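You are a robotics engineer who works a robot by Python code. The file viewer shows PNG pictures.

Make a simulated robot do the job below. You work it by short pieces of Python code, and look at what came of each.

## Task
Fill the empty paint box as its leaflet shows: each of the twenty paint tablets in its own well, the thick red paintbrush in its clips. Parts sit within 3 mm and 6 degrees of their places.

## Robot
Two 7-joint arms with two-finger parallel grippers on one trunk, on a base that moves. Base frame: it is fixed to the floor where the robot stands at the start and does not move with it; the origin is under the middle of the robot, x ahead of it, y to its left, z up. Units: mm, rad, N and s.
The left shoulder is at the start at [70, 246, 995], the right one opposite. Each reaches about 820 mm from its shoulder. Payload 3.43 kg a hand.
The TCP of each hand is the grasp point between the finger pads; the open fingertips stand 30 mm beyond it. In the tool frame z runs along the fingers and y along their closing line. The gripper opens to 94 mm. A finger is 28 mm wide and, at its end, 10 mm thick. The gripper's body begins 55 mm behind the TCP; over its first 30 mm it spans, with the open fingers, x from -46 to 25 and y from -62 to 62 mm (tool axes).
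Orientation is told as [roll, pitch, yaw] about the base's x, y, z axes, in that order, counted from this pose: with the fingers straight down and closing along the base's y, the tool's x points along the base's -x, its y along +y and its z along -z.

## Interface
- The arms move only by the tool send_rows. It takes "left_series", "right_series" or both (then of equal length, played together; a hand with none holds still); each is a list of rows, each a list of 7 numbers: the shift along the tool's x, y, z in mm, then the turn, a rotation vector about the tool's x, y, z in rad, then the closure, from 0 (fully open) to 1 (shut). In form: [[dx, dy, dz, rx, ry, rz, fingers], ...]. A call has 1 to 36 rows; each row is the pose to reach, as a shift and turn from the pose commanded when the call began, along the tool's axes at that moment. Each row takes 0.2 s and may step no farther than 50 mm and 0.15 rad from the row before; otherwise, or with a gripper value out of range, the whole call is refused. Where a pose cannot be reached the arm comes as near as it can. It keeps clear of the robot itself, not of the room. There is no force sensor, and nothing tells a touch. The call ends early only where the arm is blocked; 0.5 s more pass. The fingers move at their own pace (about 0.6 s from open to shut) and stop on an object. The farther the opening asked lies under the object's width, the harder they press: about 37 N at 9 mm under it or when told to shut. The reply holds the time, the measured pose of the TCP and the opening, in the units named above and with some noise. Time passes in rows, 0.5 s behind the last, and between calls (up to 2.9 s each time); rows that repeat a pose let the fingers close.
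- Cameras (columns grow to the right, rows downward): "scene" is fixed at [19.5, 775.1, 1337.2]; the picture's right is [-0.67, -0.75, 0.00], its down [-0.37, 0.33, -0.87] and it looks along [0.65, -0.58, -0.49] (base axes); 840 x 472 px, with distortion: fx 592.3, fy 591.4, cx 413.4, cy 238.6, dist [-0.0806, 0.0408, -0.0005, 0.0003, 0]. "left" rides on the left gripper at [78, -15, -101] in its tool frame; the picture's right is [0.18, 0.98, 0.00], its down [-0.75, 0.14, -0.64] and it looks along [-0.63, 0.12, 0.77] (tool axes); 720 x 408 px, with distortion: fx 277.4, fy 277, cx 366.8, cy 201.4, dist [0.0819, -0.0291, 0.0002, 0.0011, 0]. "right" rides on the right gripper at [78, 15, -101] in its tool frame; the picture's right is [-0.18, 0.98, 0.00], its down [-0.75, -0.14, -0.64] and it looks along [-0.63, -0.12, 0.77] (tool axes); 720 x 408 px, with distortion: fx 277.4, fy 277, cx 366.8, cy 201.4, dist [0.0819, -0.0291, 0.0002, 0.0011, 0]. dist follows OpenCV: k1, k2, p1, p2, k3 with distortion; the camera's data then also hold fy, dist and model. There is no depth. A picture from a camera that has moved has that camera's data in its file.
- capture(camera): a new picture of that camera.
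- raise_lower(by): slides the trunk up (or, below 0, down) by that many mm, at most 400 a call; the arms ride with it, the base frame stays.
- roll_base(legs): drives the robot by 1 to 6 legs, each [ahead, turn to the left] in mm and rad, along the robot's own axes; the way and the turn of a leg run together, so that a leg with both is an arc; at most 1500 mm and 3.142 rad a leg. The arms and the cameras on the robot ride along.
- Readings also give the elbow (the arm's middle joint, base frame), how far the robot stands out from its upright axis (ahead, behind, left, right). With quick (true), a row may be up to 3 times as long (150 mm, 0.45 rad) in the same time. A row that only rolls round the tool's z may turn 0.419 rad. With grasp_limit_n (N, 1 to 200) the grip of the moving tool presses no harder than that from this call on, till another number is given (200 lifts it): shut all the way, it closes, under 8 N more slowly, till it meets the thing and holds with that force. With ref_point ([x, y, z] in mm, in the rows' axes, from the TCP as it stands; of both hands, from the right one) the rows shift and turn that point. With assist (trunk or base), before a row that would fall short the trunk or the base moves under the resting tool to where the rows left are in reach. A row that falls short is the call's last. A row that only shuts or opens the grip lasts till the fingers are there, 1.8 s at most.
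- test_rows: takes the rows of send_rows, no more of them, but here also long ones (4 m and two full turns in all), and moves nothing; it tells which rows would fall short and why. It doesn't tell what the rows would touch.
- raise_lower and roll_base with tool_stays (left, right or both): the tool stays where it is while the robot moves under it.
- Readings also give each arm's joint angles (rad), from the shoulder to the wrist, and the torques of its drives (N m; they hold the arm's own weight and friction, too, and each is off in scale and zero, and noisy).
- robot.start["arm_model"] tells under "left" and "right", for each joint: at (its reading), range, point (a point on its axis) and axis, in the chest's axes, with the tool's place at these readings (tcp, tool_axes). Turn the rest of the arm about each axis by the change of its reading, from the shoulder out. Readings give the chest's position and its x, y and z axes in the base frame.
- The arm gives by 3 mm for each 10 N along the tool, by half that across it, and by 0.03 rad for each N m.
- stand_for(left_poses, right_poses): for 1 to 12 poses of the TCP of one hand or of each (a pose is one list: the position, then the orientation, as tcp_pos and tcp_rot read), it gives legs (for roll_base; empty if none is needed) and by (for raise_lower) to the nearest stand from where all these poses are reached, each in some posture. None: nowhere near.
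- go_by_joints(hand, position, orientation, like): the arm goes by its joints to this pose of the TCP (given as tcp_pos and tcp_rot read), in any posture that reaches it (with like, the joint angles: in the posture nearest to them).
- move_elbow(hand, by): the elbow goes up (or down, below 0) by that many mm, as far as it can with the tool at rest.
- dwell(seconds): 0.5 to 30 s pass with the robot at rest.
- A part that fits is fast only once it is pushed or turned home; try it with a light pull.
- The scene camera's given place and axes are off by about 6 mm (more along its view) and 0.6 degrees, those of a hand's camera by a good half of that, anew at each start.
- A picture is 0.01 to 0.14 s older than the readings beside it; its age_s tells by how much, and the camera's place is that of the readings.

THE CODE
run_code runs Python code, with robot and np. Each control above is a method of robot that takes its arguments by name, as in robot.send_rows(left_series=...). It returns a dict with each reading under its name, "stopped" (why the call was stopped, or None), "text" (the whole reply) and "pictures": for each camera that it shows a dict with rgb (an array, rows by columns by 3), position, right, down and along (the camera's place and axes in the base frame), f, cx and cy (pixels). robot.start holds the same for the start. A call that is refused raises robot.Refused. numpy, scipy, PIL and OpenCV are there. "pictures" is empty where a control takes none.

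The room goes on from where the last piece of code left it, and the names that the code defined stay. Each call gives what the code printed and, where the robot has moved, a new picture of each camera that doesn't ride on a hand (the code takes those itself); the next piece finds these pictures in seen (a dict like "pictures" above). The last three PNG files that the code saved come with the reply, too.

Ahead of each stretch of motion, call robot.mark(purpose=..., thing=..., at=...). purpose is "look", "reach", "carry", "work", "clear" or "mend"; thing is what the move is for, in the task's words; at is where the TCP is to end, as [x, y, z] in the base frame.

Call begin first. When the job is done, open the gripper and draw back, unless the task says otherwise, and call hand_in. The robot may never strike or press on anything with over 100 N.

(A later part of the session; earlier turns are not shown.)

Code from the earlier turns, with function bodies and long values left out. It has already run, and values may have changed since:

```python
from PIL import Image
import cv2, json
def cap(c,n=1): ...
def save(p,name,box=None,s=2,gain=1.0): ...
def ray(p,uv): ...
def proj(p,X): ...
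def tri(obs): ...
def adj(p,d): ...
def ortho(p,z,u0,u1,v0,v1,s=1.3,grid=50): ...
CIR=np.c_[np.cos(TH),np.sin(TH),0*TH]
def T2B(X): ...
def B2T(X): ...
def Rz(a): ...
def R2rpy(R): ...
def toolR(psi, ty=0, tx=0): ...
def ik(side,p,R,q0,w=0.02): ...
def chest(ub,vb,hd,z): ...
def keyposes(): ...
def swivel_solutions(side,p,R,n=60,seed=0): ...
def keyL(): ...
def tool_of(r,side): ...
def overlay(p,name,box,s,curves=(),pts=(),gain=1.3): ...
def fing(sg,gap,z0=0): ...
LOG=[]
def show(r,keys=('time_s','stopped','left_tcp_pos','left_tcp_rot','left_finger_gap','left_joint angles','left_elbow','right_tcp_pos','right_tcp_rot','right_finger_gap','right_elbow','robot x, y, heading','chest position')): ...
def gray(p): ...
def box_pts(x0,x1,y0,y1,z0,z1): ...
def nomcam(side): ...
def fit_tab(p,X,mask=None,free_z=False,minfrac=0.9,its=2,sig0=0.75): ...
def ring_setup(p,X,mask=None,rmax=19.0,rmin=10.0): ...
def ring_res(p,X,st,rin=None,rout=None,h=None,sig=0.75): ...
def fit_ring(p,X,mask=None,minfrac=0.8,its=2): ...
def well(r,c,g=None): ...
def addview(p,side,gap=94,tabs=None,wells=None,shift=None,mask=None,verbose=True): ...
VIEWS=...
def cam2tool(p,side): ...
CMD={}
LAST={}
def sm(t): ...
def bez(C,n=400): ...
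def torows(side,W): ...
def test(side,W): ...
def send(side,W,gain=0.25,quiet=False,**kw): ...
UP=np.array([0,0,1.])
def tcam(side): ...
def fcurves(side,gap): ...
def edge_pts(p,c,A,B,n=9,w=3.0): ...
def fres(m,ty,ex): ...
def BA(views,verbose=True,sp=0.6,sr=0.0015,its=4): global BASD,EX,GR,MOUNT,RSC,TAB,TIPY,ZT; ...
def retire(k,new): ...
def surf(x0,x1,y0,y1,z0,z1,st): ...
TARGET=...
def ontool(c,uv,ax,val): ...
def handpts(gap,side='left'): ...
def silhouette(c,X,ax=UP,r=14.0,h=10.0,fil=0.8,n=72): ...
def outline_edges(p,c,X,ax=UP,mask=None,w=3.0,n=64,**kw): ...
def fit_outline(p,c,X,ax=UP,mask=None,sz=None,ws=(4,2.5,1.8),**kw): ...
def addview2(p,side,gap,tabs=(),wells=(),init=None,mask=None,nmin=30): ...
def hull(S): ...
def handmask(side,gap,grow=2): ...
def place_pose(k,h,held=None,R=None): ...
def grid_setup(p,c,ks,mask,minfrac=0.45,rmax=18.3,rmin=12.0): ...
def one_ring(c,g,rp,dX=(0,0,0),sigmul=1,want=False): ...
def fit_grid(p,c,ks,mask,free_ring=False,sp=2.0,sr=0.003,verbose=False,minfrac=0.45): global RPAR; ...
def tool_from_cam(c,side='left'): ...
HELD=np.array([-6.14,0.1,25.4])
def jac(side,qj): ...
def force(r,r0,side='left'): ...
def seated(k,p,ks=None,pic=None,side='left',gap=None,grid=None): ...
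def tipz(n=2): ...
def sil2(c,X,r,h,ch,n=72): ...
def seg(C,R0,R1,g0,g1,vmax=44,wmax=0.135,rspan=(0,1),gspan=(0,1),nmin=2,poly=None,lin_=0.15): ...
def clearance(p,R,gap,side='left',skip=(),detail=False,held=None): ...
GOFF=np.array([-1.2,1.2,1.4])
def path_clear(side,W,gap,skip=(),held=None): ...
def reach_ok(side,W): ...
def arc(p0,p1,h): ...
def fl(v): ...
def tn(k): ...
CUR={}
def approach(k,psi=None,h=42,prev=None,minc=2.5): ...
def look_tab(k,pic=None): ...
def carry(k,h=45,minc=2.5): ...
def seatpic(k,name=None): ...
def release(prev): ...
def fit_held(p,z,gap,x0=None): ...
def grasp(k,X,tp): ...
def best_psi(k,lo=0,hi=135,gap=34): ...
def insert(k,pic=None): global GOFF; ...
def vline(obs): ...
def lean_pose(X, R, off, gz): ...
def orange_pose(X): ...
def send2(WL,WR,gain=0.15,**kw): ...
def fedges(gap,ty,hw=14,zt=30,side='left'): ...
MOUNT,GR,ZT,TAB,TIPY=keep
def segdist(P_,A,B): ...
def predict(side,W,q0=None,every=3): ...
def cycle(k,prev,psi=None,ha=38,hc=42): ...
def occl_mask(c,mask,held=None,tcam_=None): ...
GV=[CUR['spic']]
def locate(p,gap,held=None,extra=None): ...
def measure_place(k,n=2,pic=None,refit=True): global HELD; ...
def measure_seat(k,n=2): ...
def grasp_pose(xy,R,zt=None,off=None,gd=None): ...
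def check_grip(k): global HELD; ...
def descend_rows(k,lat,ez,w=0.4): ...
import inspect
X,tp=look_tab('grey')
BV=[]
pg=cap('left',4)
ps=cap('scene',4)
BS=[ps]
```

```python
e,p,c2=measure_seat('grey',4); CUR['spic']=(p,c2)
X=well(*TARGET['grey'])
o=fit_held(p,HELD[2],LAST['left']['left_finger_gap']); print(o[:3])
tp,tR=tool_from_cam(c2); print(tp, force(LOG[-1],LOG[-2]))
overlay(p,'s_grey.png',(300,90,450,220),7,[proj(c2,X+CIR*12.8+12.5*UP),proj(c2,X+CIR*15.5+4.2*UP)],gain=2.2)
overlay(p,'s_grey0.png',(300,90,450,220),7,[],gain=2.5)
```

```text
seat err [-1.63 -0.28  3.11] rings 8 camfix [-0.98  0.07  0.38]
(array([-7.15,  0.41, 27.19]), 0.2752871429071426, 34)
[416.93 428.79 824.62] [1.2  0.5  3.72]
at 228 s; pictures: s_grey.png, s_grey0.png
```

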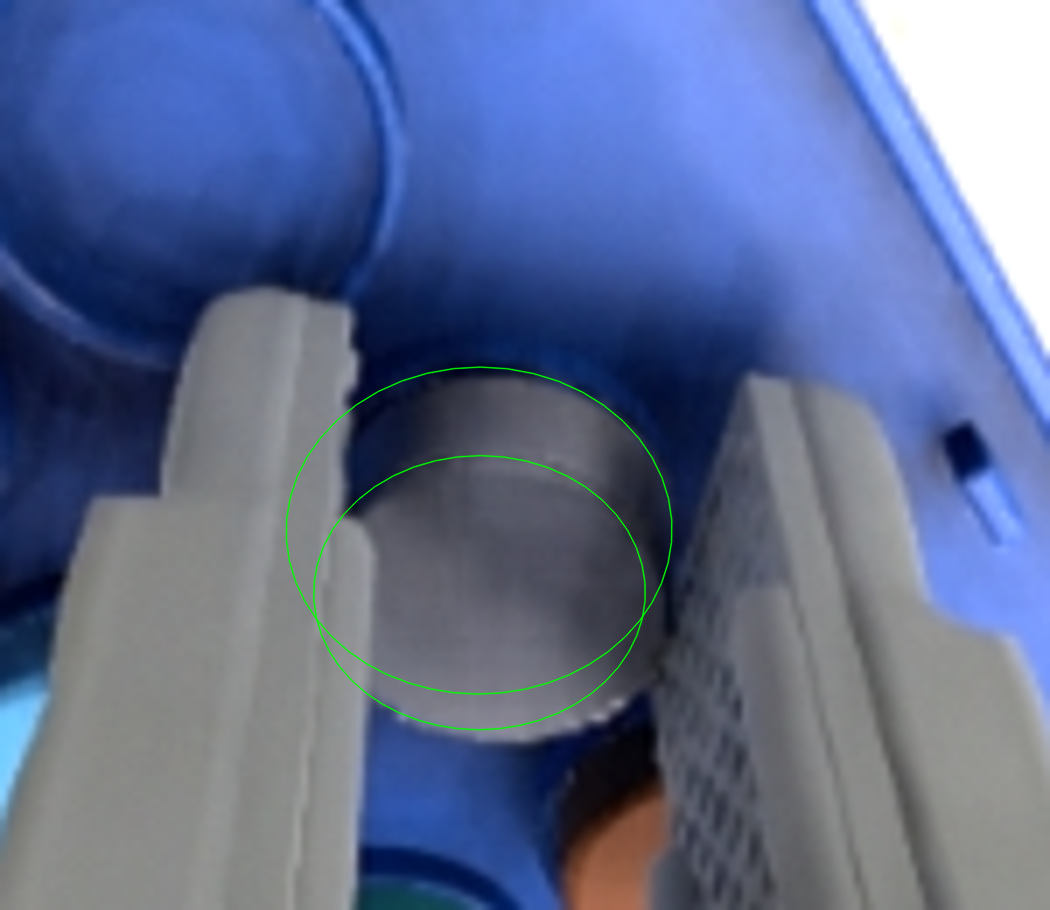

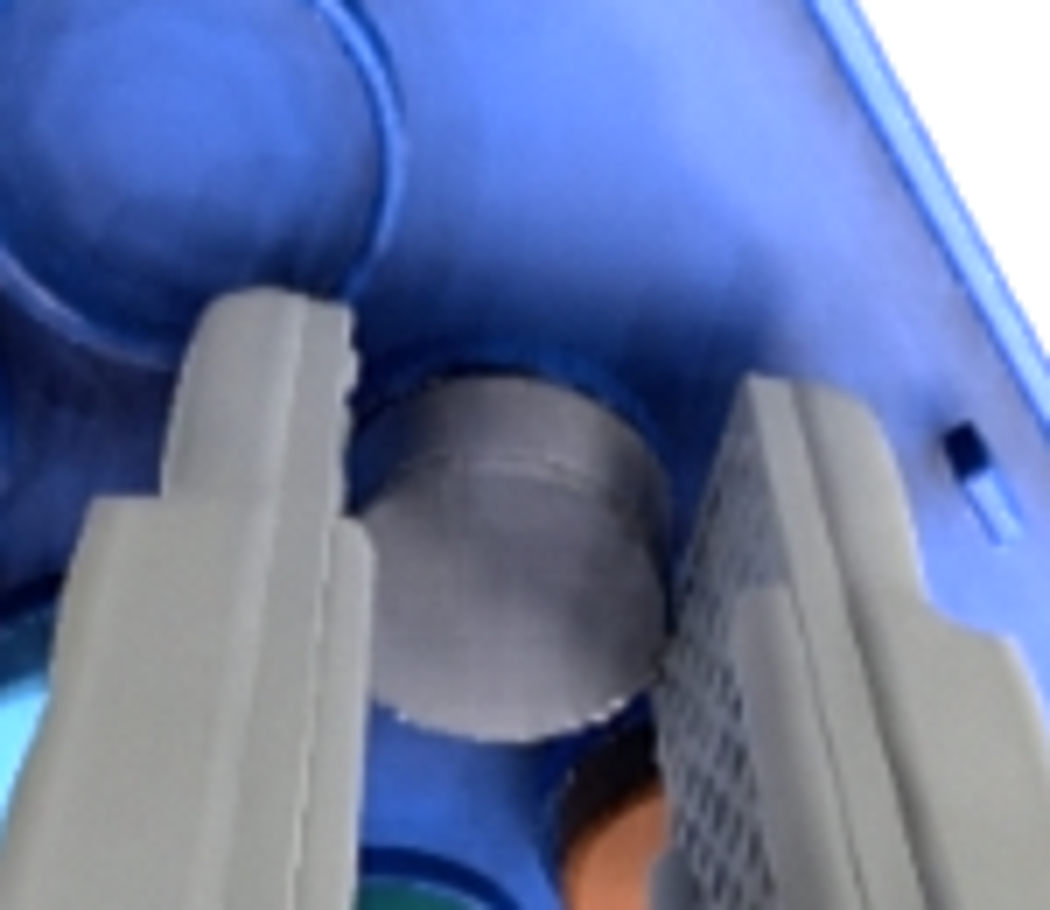

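```python
p0,R0_=CMD['left']; lat=-e*[1,1,0]
print(B2T(p0), lat)
robot.mark(purpose='carry',thing=tn('grey'),at=fl(p0+lat))
send('left',[(p0+0.6*lat+1.2*UP,R0_,19),(p0+0.9*lat+0.3*UP,R0_,19),(p0+0.7*lat-1.6*UP,R0_,19),(p0+0.6*lat-0.3*UP,R0_,19)],gain=0)
e,p,c2=measure_seat('grey',3); CUR['spic']=(p,c2)
overlay(p,'s_grey.png',(300,90,450,220),5,[proj(c2,X+CIR*12.8+12.5*UP)],gain=2.2)
```

```text
[539.76 260.58 820.73] [ 1.63  0.28 -0.  ]
t=228.5 n=4 T=[540.62 260.42 822.1 ] dp=[-0.12 -0.02  1.67] dr=[ 3.03 -3.31 -1.22] gap=27.1 q=[ 2.37  0.44 -0.41  2.27 -0.15 -0.    0.61] elb=[ 511.  247. 1344.] chz=1179.9
  seat err [ 0.42 -0.2   1.2 ] rings 8 camfix [-2.02  0.39  1.15]
at 229 s; pictures: scene, s_grey.png
```

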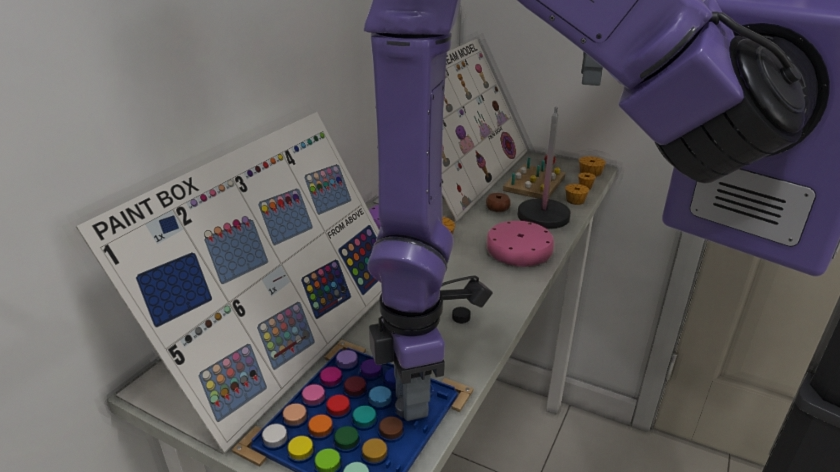

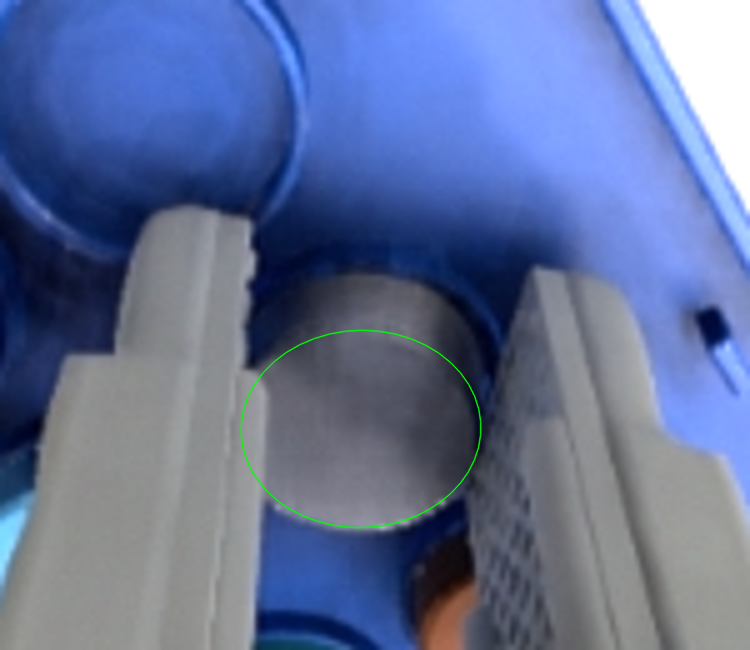

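```python
release('grey'); approach('black',prev='grey',h=34); X,tp=look_tab('black'); BV.append(cap('left',3)); BS.append(cap('scene',4)); grasp('black',X,tp); carry('black',h=38)
e,p,c2=measure_place('black',pic='h_black.png'); save(p,'hb.png')
```

```text
black: psi 45 approach clear ('lblue', 5.5, 1)
t=231.4 n=8 T=[559.11  55.05 832.1 ] dp=[-1.05  1.33 -0.15] dr=[ 0.   0.  -1.6] gap=33.6 q=[ 2.31 -0.13  0.09  2.2   0.25 -0.12  1.01] elb=[ 496.   74. 1354.] chz=1179.6
  seen [-0.03  0.1 ] dz -0.5 med 0.08 n 51 col [22. 21. 21.] track [-1.23  0.97 -0.4 ]
t=233.1 n=5 T=[560.49  52.96 817.5 ] dp=[0.61 0.05 0.17] dr=[ 0.05 -2.24 -1.61] gap=26.5 q=[ 2.25 -0.13  0.09  2.17  0.25 -0.09  1.  ] elb=[ 505.   70. 1337.] chz=1179.6
  held [-8.14  0.06 26.85] med 0.09 n 33
  carry clear ('dblue', 8.5, 7)
t=235.1 n=7 T=[537.46 222.98 829.9 ] dp=[-1.46  0.4  -0.93] dr=[ 0.05 -2.24 -1.61] gap=26.5 q=[ 2.38  0.33 -0.33  2.33 -0.05  0.02  0.62] elb=[ 513.  220. 1354.] chz=1179.7
  hover: held [-8.15  0.14 26.85] med 0.15 rings 5 camfix [-1.86  0.43  1.11] | err [-2.11  1.33 10.48]
at 235 s; pictures: scene, hb.png
```

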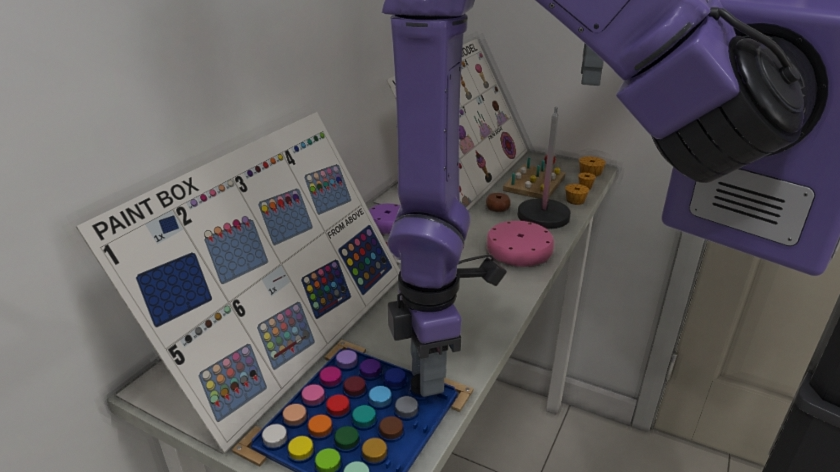

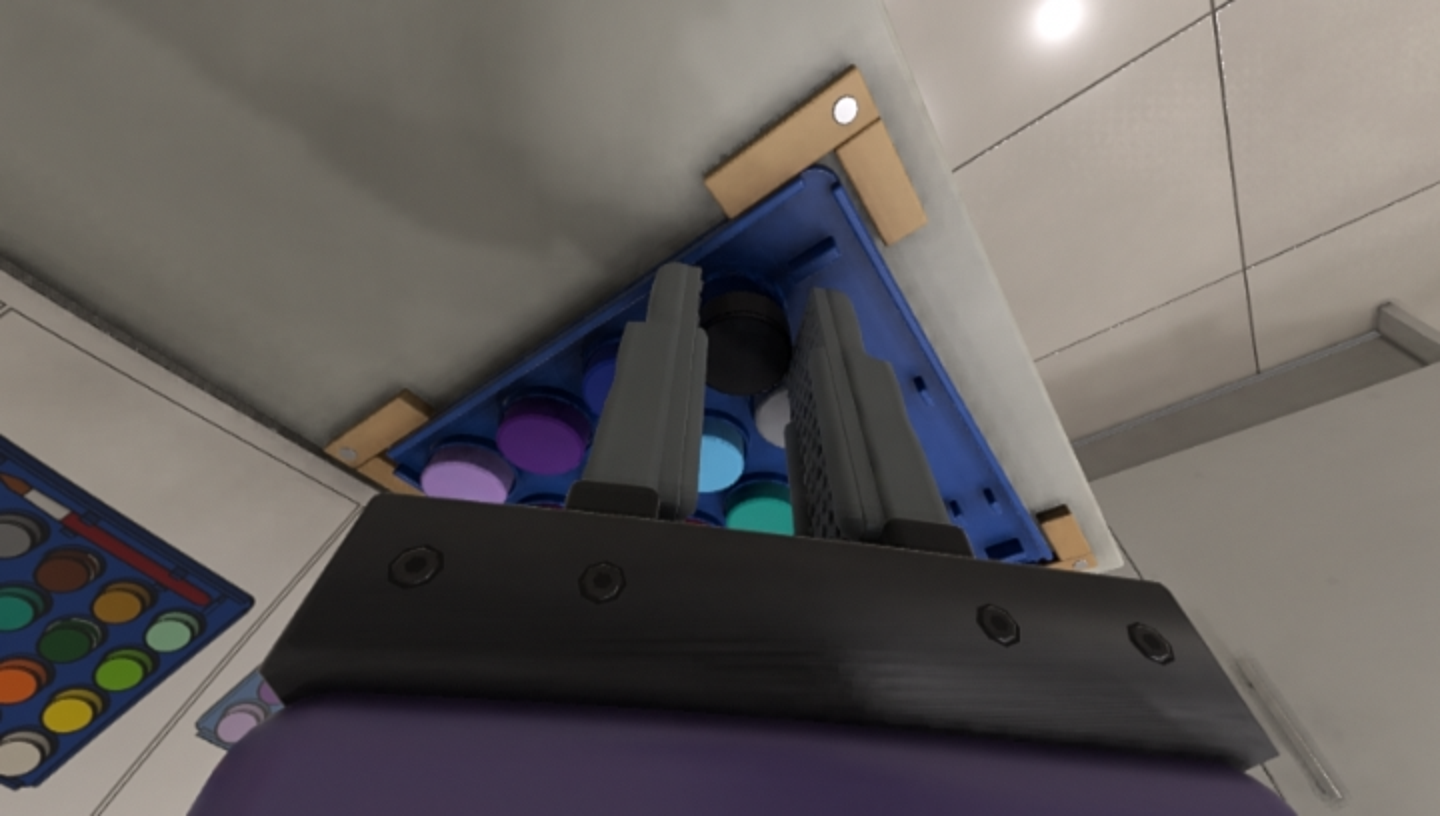

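```python
insert('black'); im=seatpic('black','s_black.png')
```

```text
hover: held [-8.17  0.17 26.85] med 0.14 rings 5 camfix [-1.88  0.46  1.11] | err [-2.14  1.39 10.47]
t=236.5 n=5 T=[540.4  220.22 822.4 ] dp=[ 1.18 -0.31  1.15] dr=[ 1.27  3.05 -1.36] gap=26.5 q=[ 2.34  0.33 -0.31  2.31 -0.04  0.02  0.63] elb=[ 517.  214. 1345.] chz=1179.7
  seat err [-1.2  -1.63  1.1 ] rings 3 camfix [-1.87  0.81  0.64]
Traceback (most recent call last):
  File "code83", line 1, in <module>
    insert('black'); im=seatpic('black','s_black.png')
    ~~~~~~^^^^^^^^^
  File "code51", line 16, in insert
    assert e[2]<SEAT+1.3 and np.linalg.norm(e[:2])<1.8, 'not seated'
           ^^^^^^^^^^^^^^^^^^^^^^^^^^^^^^^^^^^^^^^^^^^
AssertionError: not seated
at 236 s; pictures: scene
```

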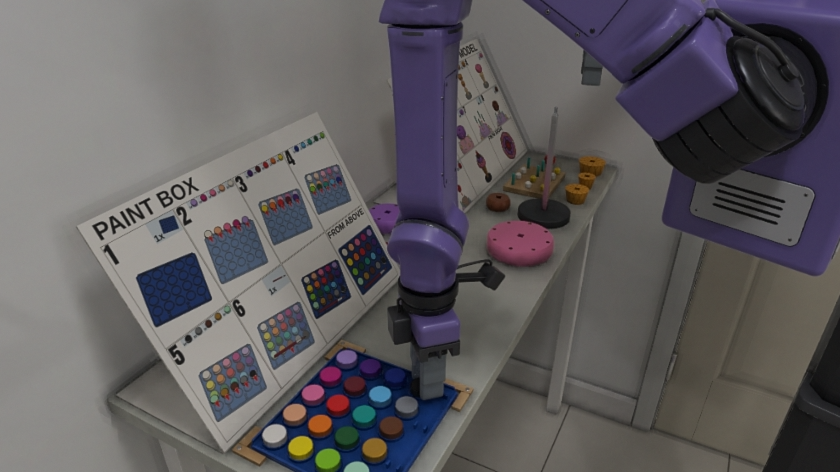

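```python
p=cap('left',6); c2,q,gs=locate(p,LAST['left']['left_finger_gap'],HELD); X=well(*TARGET['black'])
tp,tR=tool_from_cam(c2); print(tp+tR@(HELD+[0,0,10])-X)
tp,tR=cam2tool(p,'left'); print('by readings',tp+GOFF+tR@(HELD+[0,0,10])-X, GOFF, force(LOG[-1],LOG[-2]))
overlay(p,'s_black.png',(290,80,460,230),6,[proj(c2,X+CIR*12.8+12.5*UP),proj(c2,X+CIR*15.5+4.2*UP)],gain=3.5)
overlay(p,'s_black0.png',(290,80,460,230),6,[],gain=4.5)
```

```text
[-1.18 -1.63  1.1 ]
by readings [-0.52 -1.47  1.55] [-1.38  0.74  0.91] [-2.04  1.69  5.32]
at 236 s; pictures: s_black.png, s_black0.png
```

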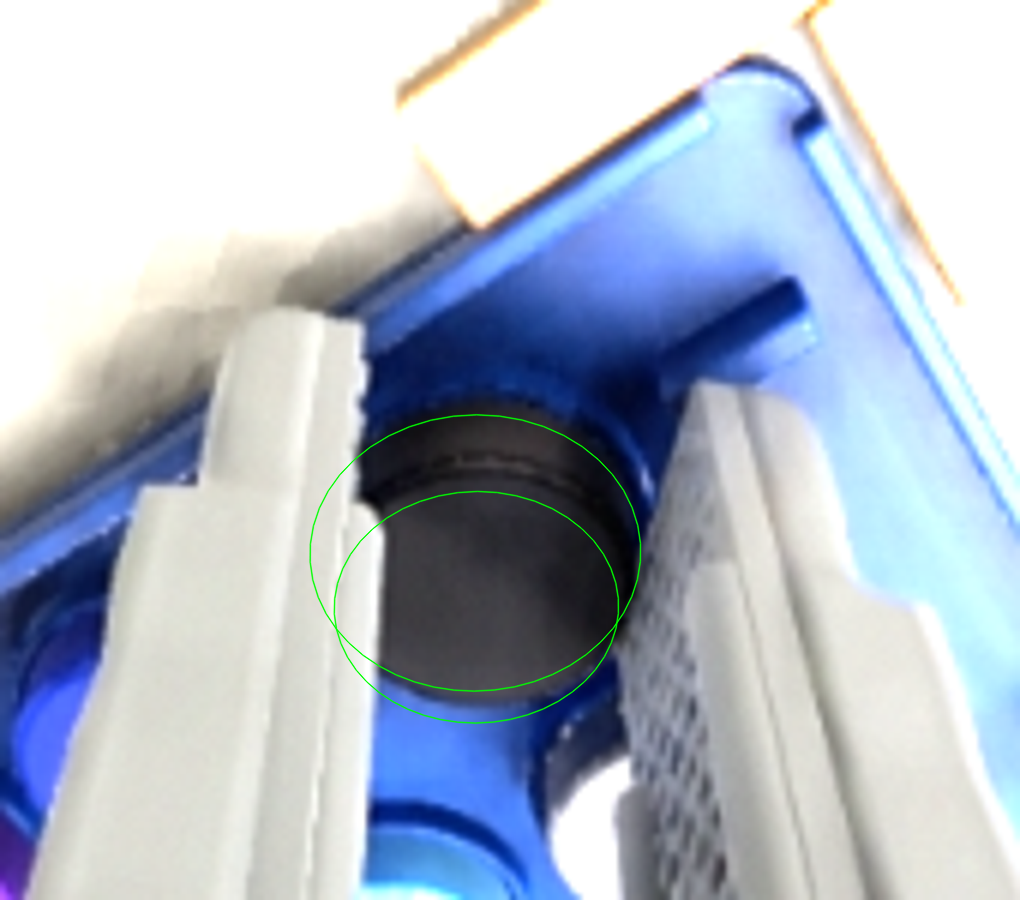

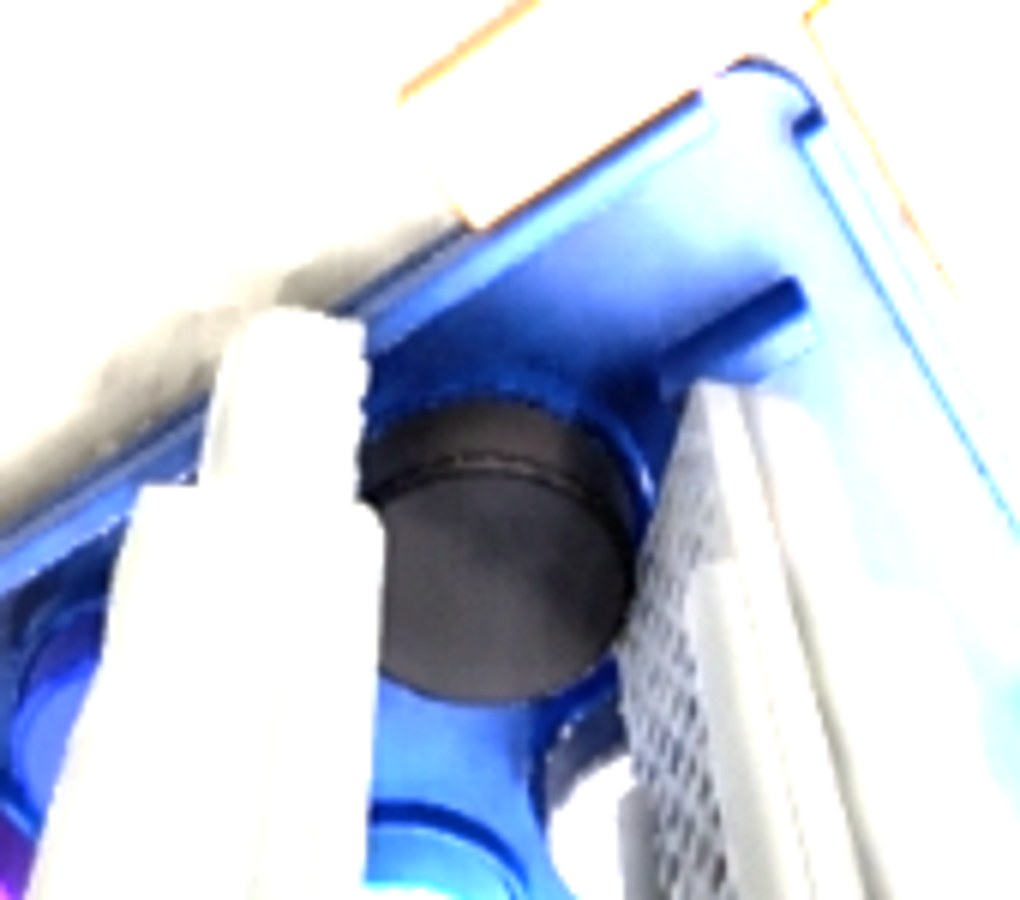

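```python
print(type(VIEWS), list(VIEWS.keys()) if isinstance(VIEWS,dict) else len(VIEWS))
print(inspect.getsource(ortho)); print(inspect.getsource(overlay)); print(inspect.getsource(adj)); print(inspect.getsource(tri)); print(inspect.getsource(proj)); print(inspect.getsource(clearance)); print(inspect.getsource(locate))
print(MOUNT)
save(BV[2],'bv2.png')
```

```text
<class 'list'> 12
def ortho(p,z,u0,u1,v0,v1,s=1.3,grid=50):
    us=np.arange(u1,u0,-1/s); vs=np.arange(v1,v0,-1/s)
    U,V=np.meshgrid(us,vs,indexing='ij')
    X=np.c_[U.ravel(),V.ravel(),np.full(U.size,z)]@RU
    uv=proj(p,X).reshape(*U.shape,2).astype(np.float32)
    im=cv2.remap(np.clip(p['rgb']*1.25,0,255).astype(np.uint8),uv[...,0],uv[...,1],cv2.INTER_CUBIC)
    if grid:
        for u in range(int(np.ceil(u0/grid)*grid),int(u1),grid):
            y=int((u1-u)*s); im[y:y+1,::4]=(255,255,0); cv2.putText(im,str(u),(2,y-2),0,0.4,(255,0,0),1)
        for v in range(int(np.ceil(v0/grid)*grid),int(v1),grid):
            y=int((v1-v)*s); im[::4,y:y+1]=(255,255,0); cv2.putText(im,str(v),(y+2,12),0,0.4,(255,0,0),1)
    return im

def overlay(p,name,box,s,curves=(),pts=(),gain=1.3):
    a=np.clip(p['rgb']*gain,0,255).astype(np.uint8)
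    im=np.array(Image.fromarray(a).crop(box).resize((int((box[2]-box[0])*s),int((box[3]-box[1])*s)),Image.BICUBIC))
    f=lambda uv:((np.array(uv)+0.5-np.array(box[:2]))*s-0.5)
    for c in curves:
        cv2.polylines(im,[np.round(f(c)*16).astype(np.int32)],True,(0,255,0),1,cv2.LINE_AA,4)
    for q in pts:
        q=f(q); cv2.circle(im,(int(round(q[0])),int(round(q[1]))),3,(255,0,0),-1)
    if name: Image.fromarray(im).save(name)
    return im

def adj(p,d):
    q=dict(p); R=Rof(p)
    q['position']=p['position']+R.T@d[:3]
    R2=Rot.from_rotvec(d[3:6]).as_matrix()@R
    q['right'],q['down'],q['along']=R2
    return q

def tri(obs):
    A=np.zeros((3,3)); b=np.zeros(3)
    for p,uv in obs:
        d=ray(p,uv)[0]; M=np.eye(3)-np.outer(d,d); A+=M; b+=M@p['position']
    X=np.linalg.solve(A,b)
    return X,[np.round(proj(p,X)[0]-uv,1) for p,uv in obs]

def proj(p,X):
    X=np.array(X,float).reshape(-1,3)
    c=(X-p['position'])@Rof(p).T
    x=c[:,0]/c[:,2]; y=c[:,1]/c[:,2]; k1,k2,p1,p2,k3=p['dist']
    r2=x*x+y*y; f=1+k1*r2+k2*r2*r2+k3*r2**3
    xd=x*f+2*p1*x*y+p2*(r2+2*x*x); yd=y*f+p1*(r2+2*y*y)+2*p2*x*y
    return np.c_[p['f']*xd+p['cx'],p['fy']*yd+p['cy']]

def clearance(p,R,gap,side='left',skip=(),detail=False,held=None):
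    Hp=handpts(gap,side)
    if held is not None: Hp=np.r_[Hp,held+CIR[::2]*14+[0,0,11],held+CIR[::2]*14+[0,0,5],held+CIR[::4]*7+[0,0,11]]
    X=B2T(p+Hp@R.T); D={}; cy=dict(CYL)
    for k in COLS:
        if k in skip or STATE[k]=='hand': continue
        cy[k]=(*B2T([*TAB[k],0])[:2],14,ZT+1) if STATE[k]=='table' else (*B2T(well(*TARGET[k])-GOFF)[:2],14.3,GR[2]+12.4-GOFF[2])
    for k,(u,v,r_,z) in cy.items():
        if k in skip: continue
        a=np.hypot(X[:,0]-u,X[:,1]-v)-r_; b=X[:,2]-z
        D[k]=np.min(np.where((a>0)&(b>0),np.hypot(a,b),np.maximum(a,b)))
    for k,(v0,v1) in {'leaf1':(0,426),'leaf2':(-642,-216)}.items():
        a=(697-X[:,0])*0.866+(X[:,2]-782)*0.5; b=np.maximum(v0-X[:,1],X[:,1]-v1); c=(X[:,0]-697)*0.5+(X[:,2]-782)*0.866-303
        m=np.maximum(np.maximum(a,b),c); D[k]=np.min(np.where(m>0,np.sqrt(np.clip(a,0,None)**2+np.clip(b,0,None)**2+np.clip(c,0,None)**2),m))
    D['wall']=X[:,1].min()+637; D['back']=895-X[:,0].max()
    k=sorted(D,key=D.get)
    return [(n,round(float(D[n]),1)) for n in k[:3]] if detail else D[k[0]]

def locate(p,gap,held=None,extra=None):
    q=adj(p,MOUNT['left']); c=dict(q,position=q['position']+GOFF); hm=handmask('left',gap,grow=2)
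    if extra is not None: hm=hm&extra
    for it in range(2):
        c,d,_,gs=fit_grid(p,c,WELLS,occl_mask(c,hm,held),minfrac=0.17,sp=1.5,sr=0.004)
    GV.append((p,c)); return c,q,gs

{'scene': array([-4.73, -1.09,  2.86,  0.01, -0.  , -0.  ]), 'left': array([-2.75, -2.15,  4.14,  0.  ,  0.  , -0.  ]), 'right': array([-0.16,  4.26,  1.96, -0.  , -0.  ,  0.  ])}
at 236 s; pictures: bv2.png
```

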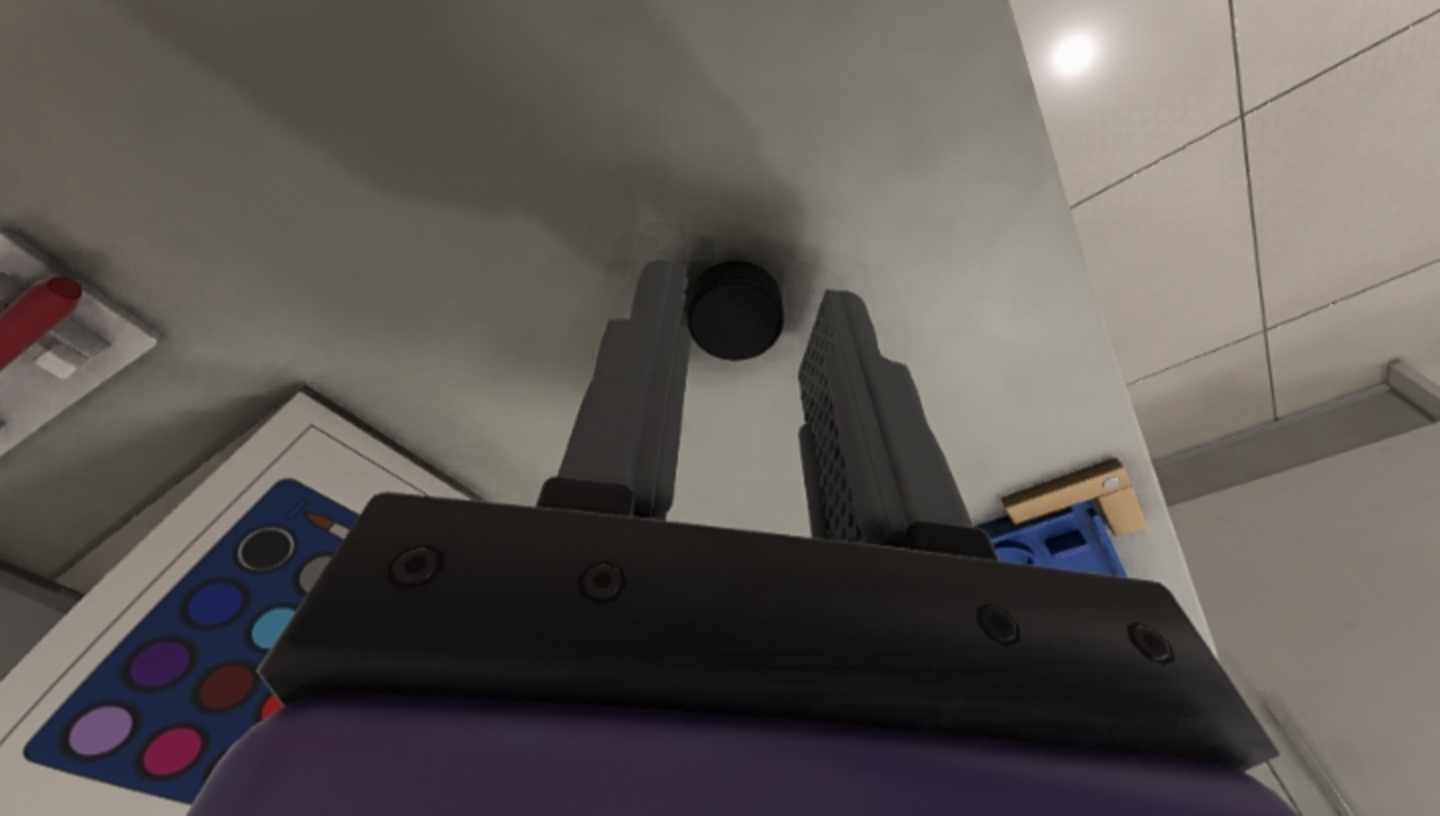

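```python
print(type(VIEWS[0]), [type(x) for x in VIEWS[0]] if isinstance(VIEWS[0],(list,tuple)) else VIEWS[0].keys())
for v in VIEWS:
    print([x if isinstance(x,str) else type(x).__name__ for x in v] if isinstance(v,(list,tuple)) else None)
```

```text
<class 'dict'> dict_keys(['p', 'side', 'tab', 'well', 'd', 'cam', 'rms'])
None
None
None
None
None
None
None
None
None
None
None
None
at 236 s; pictures: none, as the robot has not moved
```

```python
BM=T2B(np.array([770,-52,798.]))
tiles=[]; BVS=[]
cand=[(f'V{i}{v["side"]}',v['p'],v['cam']) for i,v in enumerate(VIEWS)]+[(f'BV{i}',p,adj(p,MOUNT['left'])) for i,p in enumerate(BV)]+[(f'BS{i}',p,adj(p,MOUNT['scene'])) for i,p in enumerate(BS)]
for n,p,c in cand:
    ends=proj(c,[T2B(np.array([690,-45,798.])),T2B(np.array([850,-58,798.]))]); d=(BM-c['position'])@c['along']
    print(n,B2T(c['position']).round(),ends.round().tolist(),round(d))
```

```text
V0scene [ 286.  722. 1336.] [[420.0, 255.0], [347.0, 231.0]] 1058
V1left [ 280.   30. 1162.] [[363.0, 244.0], [369.0, 290.0]] 599
V2right [ 231. -267. 1150.] [[639.0, 198.0], [629.0, 258.0]] 500
V3left [ 281.   30. 1347.] [[363.0, 187.0], [368.0, 232.0]] 739
V4right [ 231. -266. 1335.] [[571.0, 142.0], [572.0, 196.0]] 642
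V5left [ 433.    6. 1347.] [[352.0, 129.0], [354.0, 190.0]] 640
V6right [ 408. -295. 1335.] [[565.0, 72.0], [559.0, 148.0]] 555
V7left [ 654. -312. 1049.] [[338.0, 235.0], [209.0, 229.0]] 359
V8left [ 658. -324.  930.] [[333.0, 331.0], [161.0, 328.0]] 275
V9left [ 712. -221.  925.] [[147.0, 215.0], [456.0, 242.0]] 129
V10right [ 580. -531. 1000.] [[-3189.0, 844.0], [812.0, 227.0]] 190
V11right [ 406. -295. 1335.] [[565.0, 72.0], [559.0, 148.0]] 557
BV0 [ 617. -110.  931.] [[328.0, 180.0], [149.0, 266.0]] 188
BV1 [ 616. -109.  914.] [[322.0, 197.0], [132.0, 286.0]] 175
BV2 [517. -12. 928.] [[40.0, 141.0], [-70.0, 247.0]] 170
BS0 [ 286.  722. 1337.] [[420.0, 255.0], [347.0, 231.0]] 1059
BS1 [ 286.  722. 1337.] [[420.0, 255.0], [347.0, 231.0]] 1059
at 236 s; pictures: none, as the robot has not moved
```

```python
C_={n:dict(c,rgb=p['rgb']) for n,p,c in cand}
ims=[]
for n in ['V5left','V6right','V7left','V8left','V9left','BV0','BV2']:
    im=ortho(C_[n],799.,680,865,-85,-15,s=3.6,grid=20); cv2.putText(im,n,(60,30),0,0.6,(0,0,255),2); ims.append(im)
Image.fromarray(np.hstack(ims)).save('o.png')
```

```text
at 236 s; pictures: o.png
```

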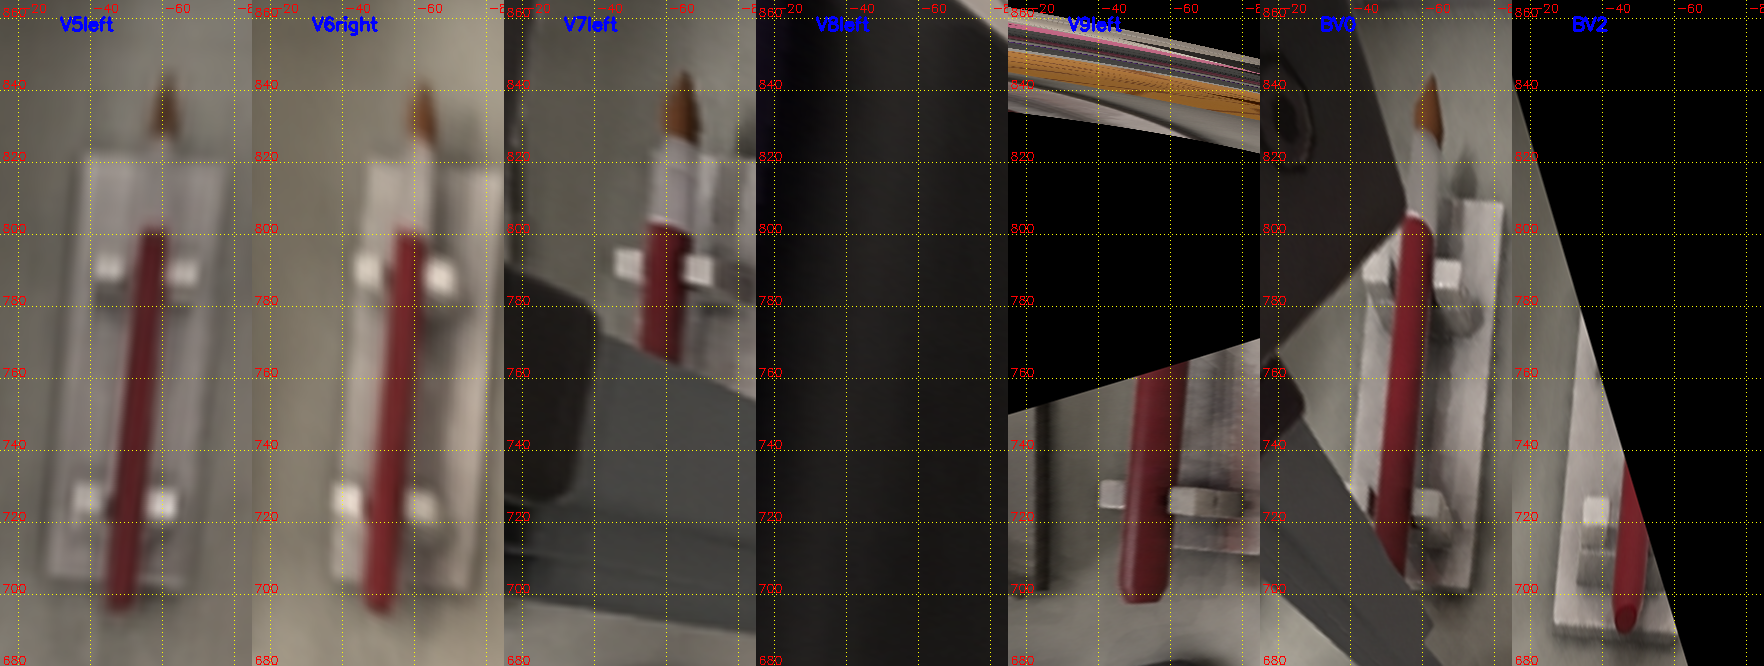

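```python
from scipy.optimize import least_squares
from scipy.ndimage import map_coordinates
def redness(rgb):
    a=rgb.astype(float); return (a[...,0]-a[...,1])/(a[...,0]+a[...,1]+8)
def cyl_edges(c,A,B,r,ss,w=4,img=None,thr=0.12):
    """sub-pixel red/non-red edges on both sides of cylinder A-B at stations ss (mm from A)"""
    a=c['rgb'].astype(float); im=a[...,0]-0.5*(a[...,1]+a[...,2]) if img is None else img
    d=(B-A)/np.linalg.norm(B-A); out=[]
    for s in ss:
        P=A+s*d; n=np.cross(d,P-c['position']); n/=np.linalg.norm(n)
        for sg in(1,-1):
            e0,e1,e2=proj(c,[P+sg*r*n,P+sg*r*n+d,P]); t=e1-e0; t/=np.linalg.norm(t); m=np.array([-t[1],t[0]]); m*=np.sign(m@(e0-e2))
            if not(5<e0[0]<im.shape[1]-5 and 5<e0[1]<im.shape[0]-5): continue
            ww=min(w,0.9*abs(m@(e0-e2))); ts=np.linspace(-ww,w,41); q=e0+ts[:,None]*m
            f=np.mean([map_coordinates(im,[q[:,1]+k*t[1],q[:,0]+k*t[0]],order=1) for k in(-1,0,1)],0)
            g=np.gradient(f); i=np.argmin(g)
            if f[:5].mean()-f[-5:].mean()<10 or i in(0,40): continue
            wgt=np.clip(-g,0,None)**2; out.append((s,sg,e0+m*np.sum(wgt*ts)/wgt.sum()))
    return out
def raydist(c,uv,A,d):
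    r_=ray(c,uv)[0]; n=np.cross(d,r_); n/=np.linalg.norm(n); return (c['position']-A)@n
A=T2B(np.array([694.5,-48.3,799.5])); B=T2B(np.array([845,-62.5,799.5]))
use={'BV0':np.arange(32,100,3),'BV1':np.arange(24,78,3),'V9left':np.arange(10,62,3),'V7left':np.arange(76,104,3),'BV2':np.arange(10,20,2),'V5left':np.arange(10,100,5),'V6right':np.arange(10,100,5)}
r=4.
for it in range(3):
    E={n:cyl_edges(C_[n],A,B,r,ss) for n,ss in use.items()}
    d=(B-A)/np.linalg.norm(B-A)
    def un(x): return T2B(np.array([694.5,x[0],x[1]])),T2B(np.array([845,x[2],x[3]]))
    def res(x):
        A,B=un(x); d=(B-A)/np.linalg.norm(B-A)
        return np.array([(abs(raydist(C_[n],uv,A,d))-x[4])*(0.3 if n in('V5left','V6right') else 1) for n in E for s,sg,uv in E[n]])
    o=least_squares(res,[*B2T(A)[1:],*B2T(B)[1:],r],loss='soft_l1',f_scale=0.3); A,B=un(o.x); r=o.x[4]; print(o.x)
d=(B-A)/np.linalg.norm(B-A)
for n in E:
    D={}
    for s,sg,uv in E[n]: D.setdefault(s,{})[sg]=raydist(C_[n],uv,A,d)
    print(n,[(int(s),round(abs(v[1]-v[-1]),1),round((v[1]+v[-1])/2,1)) for s,v in D.items() if len(v)==2])
```

```text
[-48.61 799.58 -60.8  794.77   3.74]
[-47.57 797.08 -61.2  795.87   3.72]
[-47.06 796.14 -61.55 796.43   3.87]
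BV0 [(32, np.float64(8.5), np.float64(-0.2)), (35, np.float64(7.6), np.float64(-0.2)), (38, np.float64(7.5), np.float64(-0.1)), (41, np.float64(8.0), np.float64(-0.3)), (44, np.float64(7.9), np.float64(-0.3)), (47, np.float64(7.9), np.float64(-0.3)), (50, np.float64(8.0), np.float64(-0.3)), (53, np.float64(7.9), np.float64(-0.3)), (56, np.float64(7.7), np.float64(-0.1)), (59, np.float64(7.6), np.float64(-0.1)), (62, np.float64(7.7), np.float64(-0.1)), (65, np.float64(7.7), np.float64(-0.1)), (68, np.float64(7.6), np.float64(-0.0)), (71, np.float64(7.5), np.float64(-0.0)), (74, np.float64(7.6), np.float64(-0.1)), (77, np.float64(7.7), np.float64(-0.1)), (80, np.float64(7.7), np.float64(-0.0)), (83, np.float64(7.6), np.float64(-0.0)), (86, np.float64(7.7), np.float64(-0.0)), (89, np.float64(7.7), np.float64(0.0)), (92, np.float64(7.5), np.float64(0.1)), (95, np.float64(7.4), np.float64(0.2)), (98, np.float64(7.2), np.float64(0.2))]
BV1 [(24, np.float64(8.4), np.float64(0.4)), (27, np.float64(8.5), np.float64(0.6)), (30, np.float64(8.7), np.float64(0.6)), (33, np.float64(7.6), np.float64(0.7)), (36, np.float64(7.3), np.float64(0.8)), (39, np.float64(7.9), np.float64(0.5)), (42, np.float64(8.0), np.float64(0.4)), (45, np.float64(8.0), np.float64(0.5)), (48, np.float64(8.0), np.float64(0.4)), (51, np.float64(8.0), np.float64(0.5)), (54, np.float64(8.0), np.float64(0.5)), (57, np.float64(7.8), np.float64(0.6)), (60, np.float64(7.8), np.float64(0.6)), (63, np.float64(7.8), np.float64(0.6)), (66, np.float64(7.7), np.float64(0.6)), (69, np.float64(7.7), np.float64(0.6)), (72, np.float64(7.9), np.float64(0.6)), (75, np.float64(7.2), np.float64(0.3))]
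V9left [(10, np.float64(8.3), np.float64(-0.2)), (13, np.float64(8.2), np.float64(-0.2)), (16, np.float64(8.3), np.float64(-0.2)), (19, np.float64(8.3), np.float64(-0.2)), (22, np.float64(8.1), np.float64(-0.1)), (25, np.float64(8.0), np.float64(-0.0)), (28, np.float64(7.5), np.float64(0.2)), (31, np.float64(6.5), np.float64(0.6)), (34, np.float64(6.4), np.float64(0.6)), (37, np.float64(7.8), np.float64(-0.0)), (40, np.float64(8.1), np.float64(-0.2)), (43, np.float64(8.1), np.float64(-0.2)), (46, np.float64(8.0), np.float64(-0.2)), (49, np.float64(8.1), np.float64(-0.2)), (52, np.float64(8.1), np.float64(-0.2)), (55, np.float64(8.1), np.float64(-0.2)), (58, np.float64(8.0), np.float64(-0.2)), (61, np.float64(8.1), np.float64(-0.2))]
V7left [(76, np.float64(7.7), np.float64(-0.3)), (79, np.float64(7.4), np.float64(-0.2)), (82, np.float64(7.1), np.float64(-0.2)), (85, np.float64(7.0), np.float64(-0.1)), (88, np.float64(7.0), np.float64(-0.1)), (91, np.float64(7.0), np.float64(-0.0)), (94, np.float64(6.6), np.float64(0.1)), (97, np.float64(6.0), np.float64(0.4)), (100, np.float64(5.9), np.float64(0.6)), (103, np.float64(6.1), np.float64(0.5))]
BV2 [(10, np.float64(8.4), np.float64(0.1)), (12, np.float64(8.4), np.float64(0.1)), (14, np.float64(8.4), np.float64(0.1)), (16, np.float64(8.4), np.float64(0.1)), (18, np.float64(8.4), np.float64(0.1))]
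V5left [(10, np.float64(8.3), np.float64(-0.9)), (15, np.float64(8.3), np.float64(-0.9)), (20, np.float64(8.3), np.float64(-0.8)), (25, np.float64(8.3), np.float64(-0.8)), (30, np.float64(8.1), np.float64(-0.8)), (35, np.float64(8.0), np.float64(-0.8)), (40, np.float64(8.1), np.float64(-0.8)), (45, np.float64(8.1), np.float64(-0.8)), (50, np.float64(8.0), np.float64(-0.9)), (55, np.float64(7.9), np.float64(-0.9)), (60, np.float64(8.0), np.float64(-0.8)), (65, np.float64(8.1), np.float64(-0.8)), (70, np.float64(8.2), np.float64(-0.8)), (75, np.float64(8.2), np.float64(-0.7)), (80, np.float64(8.2), np.float64(-0.5)), (85, np.float64(8.3), np.float64(-0.5)), (90, np.float64(8.5), np.float64(-0.5)), (95, np.float64(8.3), np.float64(-0.4))]
V6right [(10, np.float64(7.8), np.float64(-0.8)), (15, np.float64(7.7), np.float64(-0.6)), (20, np.float64(7.5), np.float64(-0.5)), (25, np.float64(7.6), np.float64(-0.3)), (30, np.float64(7.7), np.float64(-0.1)), (35, np.float64(7.5), np.float64(-0.1)), (40, np.float64(7.6), np.float64(-0.2)), (45, np.float64(7.7), np.float64(-0.4)), (50, np.float64(7.7), np.float64(-0.4)), (55, np.float64(7.7), np.float64(-0.5)), (60, np.float64(7.7), np.float64(-0.6)), (65, np.float64(7.7), np.float64(-0.7)), (70, np.float64(7.6), np.float64(-0.7)), (75, np.float64(7.7), np.float64(-0.7)), (80, np.float64(7.7), np.float64(-0.7)), (85, np.float64(7.7), np.float64(-0.6)), (90, np.float64(7.5), np.float64(-0.5)), (95, np.float64(7.1), np.float64(-0.2))]
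at 236 s; pictures: none, as the robot has not moved
```

```python
print(len(GV)); ims=[]
for i in range(len(GV)-16,len(GV)):
    p,c=GV[i]; print(i,B2T(c['position']).round())
for i in [len(GV)-k for k in (16,14,12,11,10,8,4)]:
    p,c=GV[i]; im=ortho(dict(c,rgb=p['rgb']*1.6),GR[2]+7.3,490,540,210,400,s=7,grid=10); cv2.putText(im,str(i),(60,30),0,0.6,(255,255,255),2); ims.append(im)
Image.fromarray(np.vstack(ims[:4])).save('o.png'); Image.fromarray(np.vstack(ims[4:])).save('o2.png')
```

```text
21
5 [535. 159. 929.]
6 [534. 157. 918.]
7 [496. 311. 929.]
8 [497. 309. 920.]
9 [497. 272. 928.]
10 [498. 273. 920.]
11 [496. 231. 928.]
12 [497. 232. 919.]
13 [498. 197. 931.]
14 [495. 196. 921.]
15 [496. 196. 921.]
16 [497. 195. 919.]
17 [495. 159. 928.]
18 [495. 159. 928.]
19 [495. 156. 919.]
20 [495. 156. 919.]
at 236 s; pictures: o.png, o2.png
```

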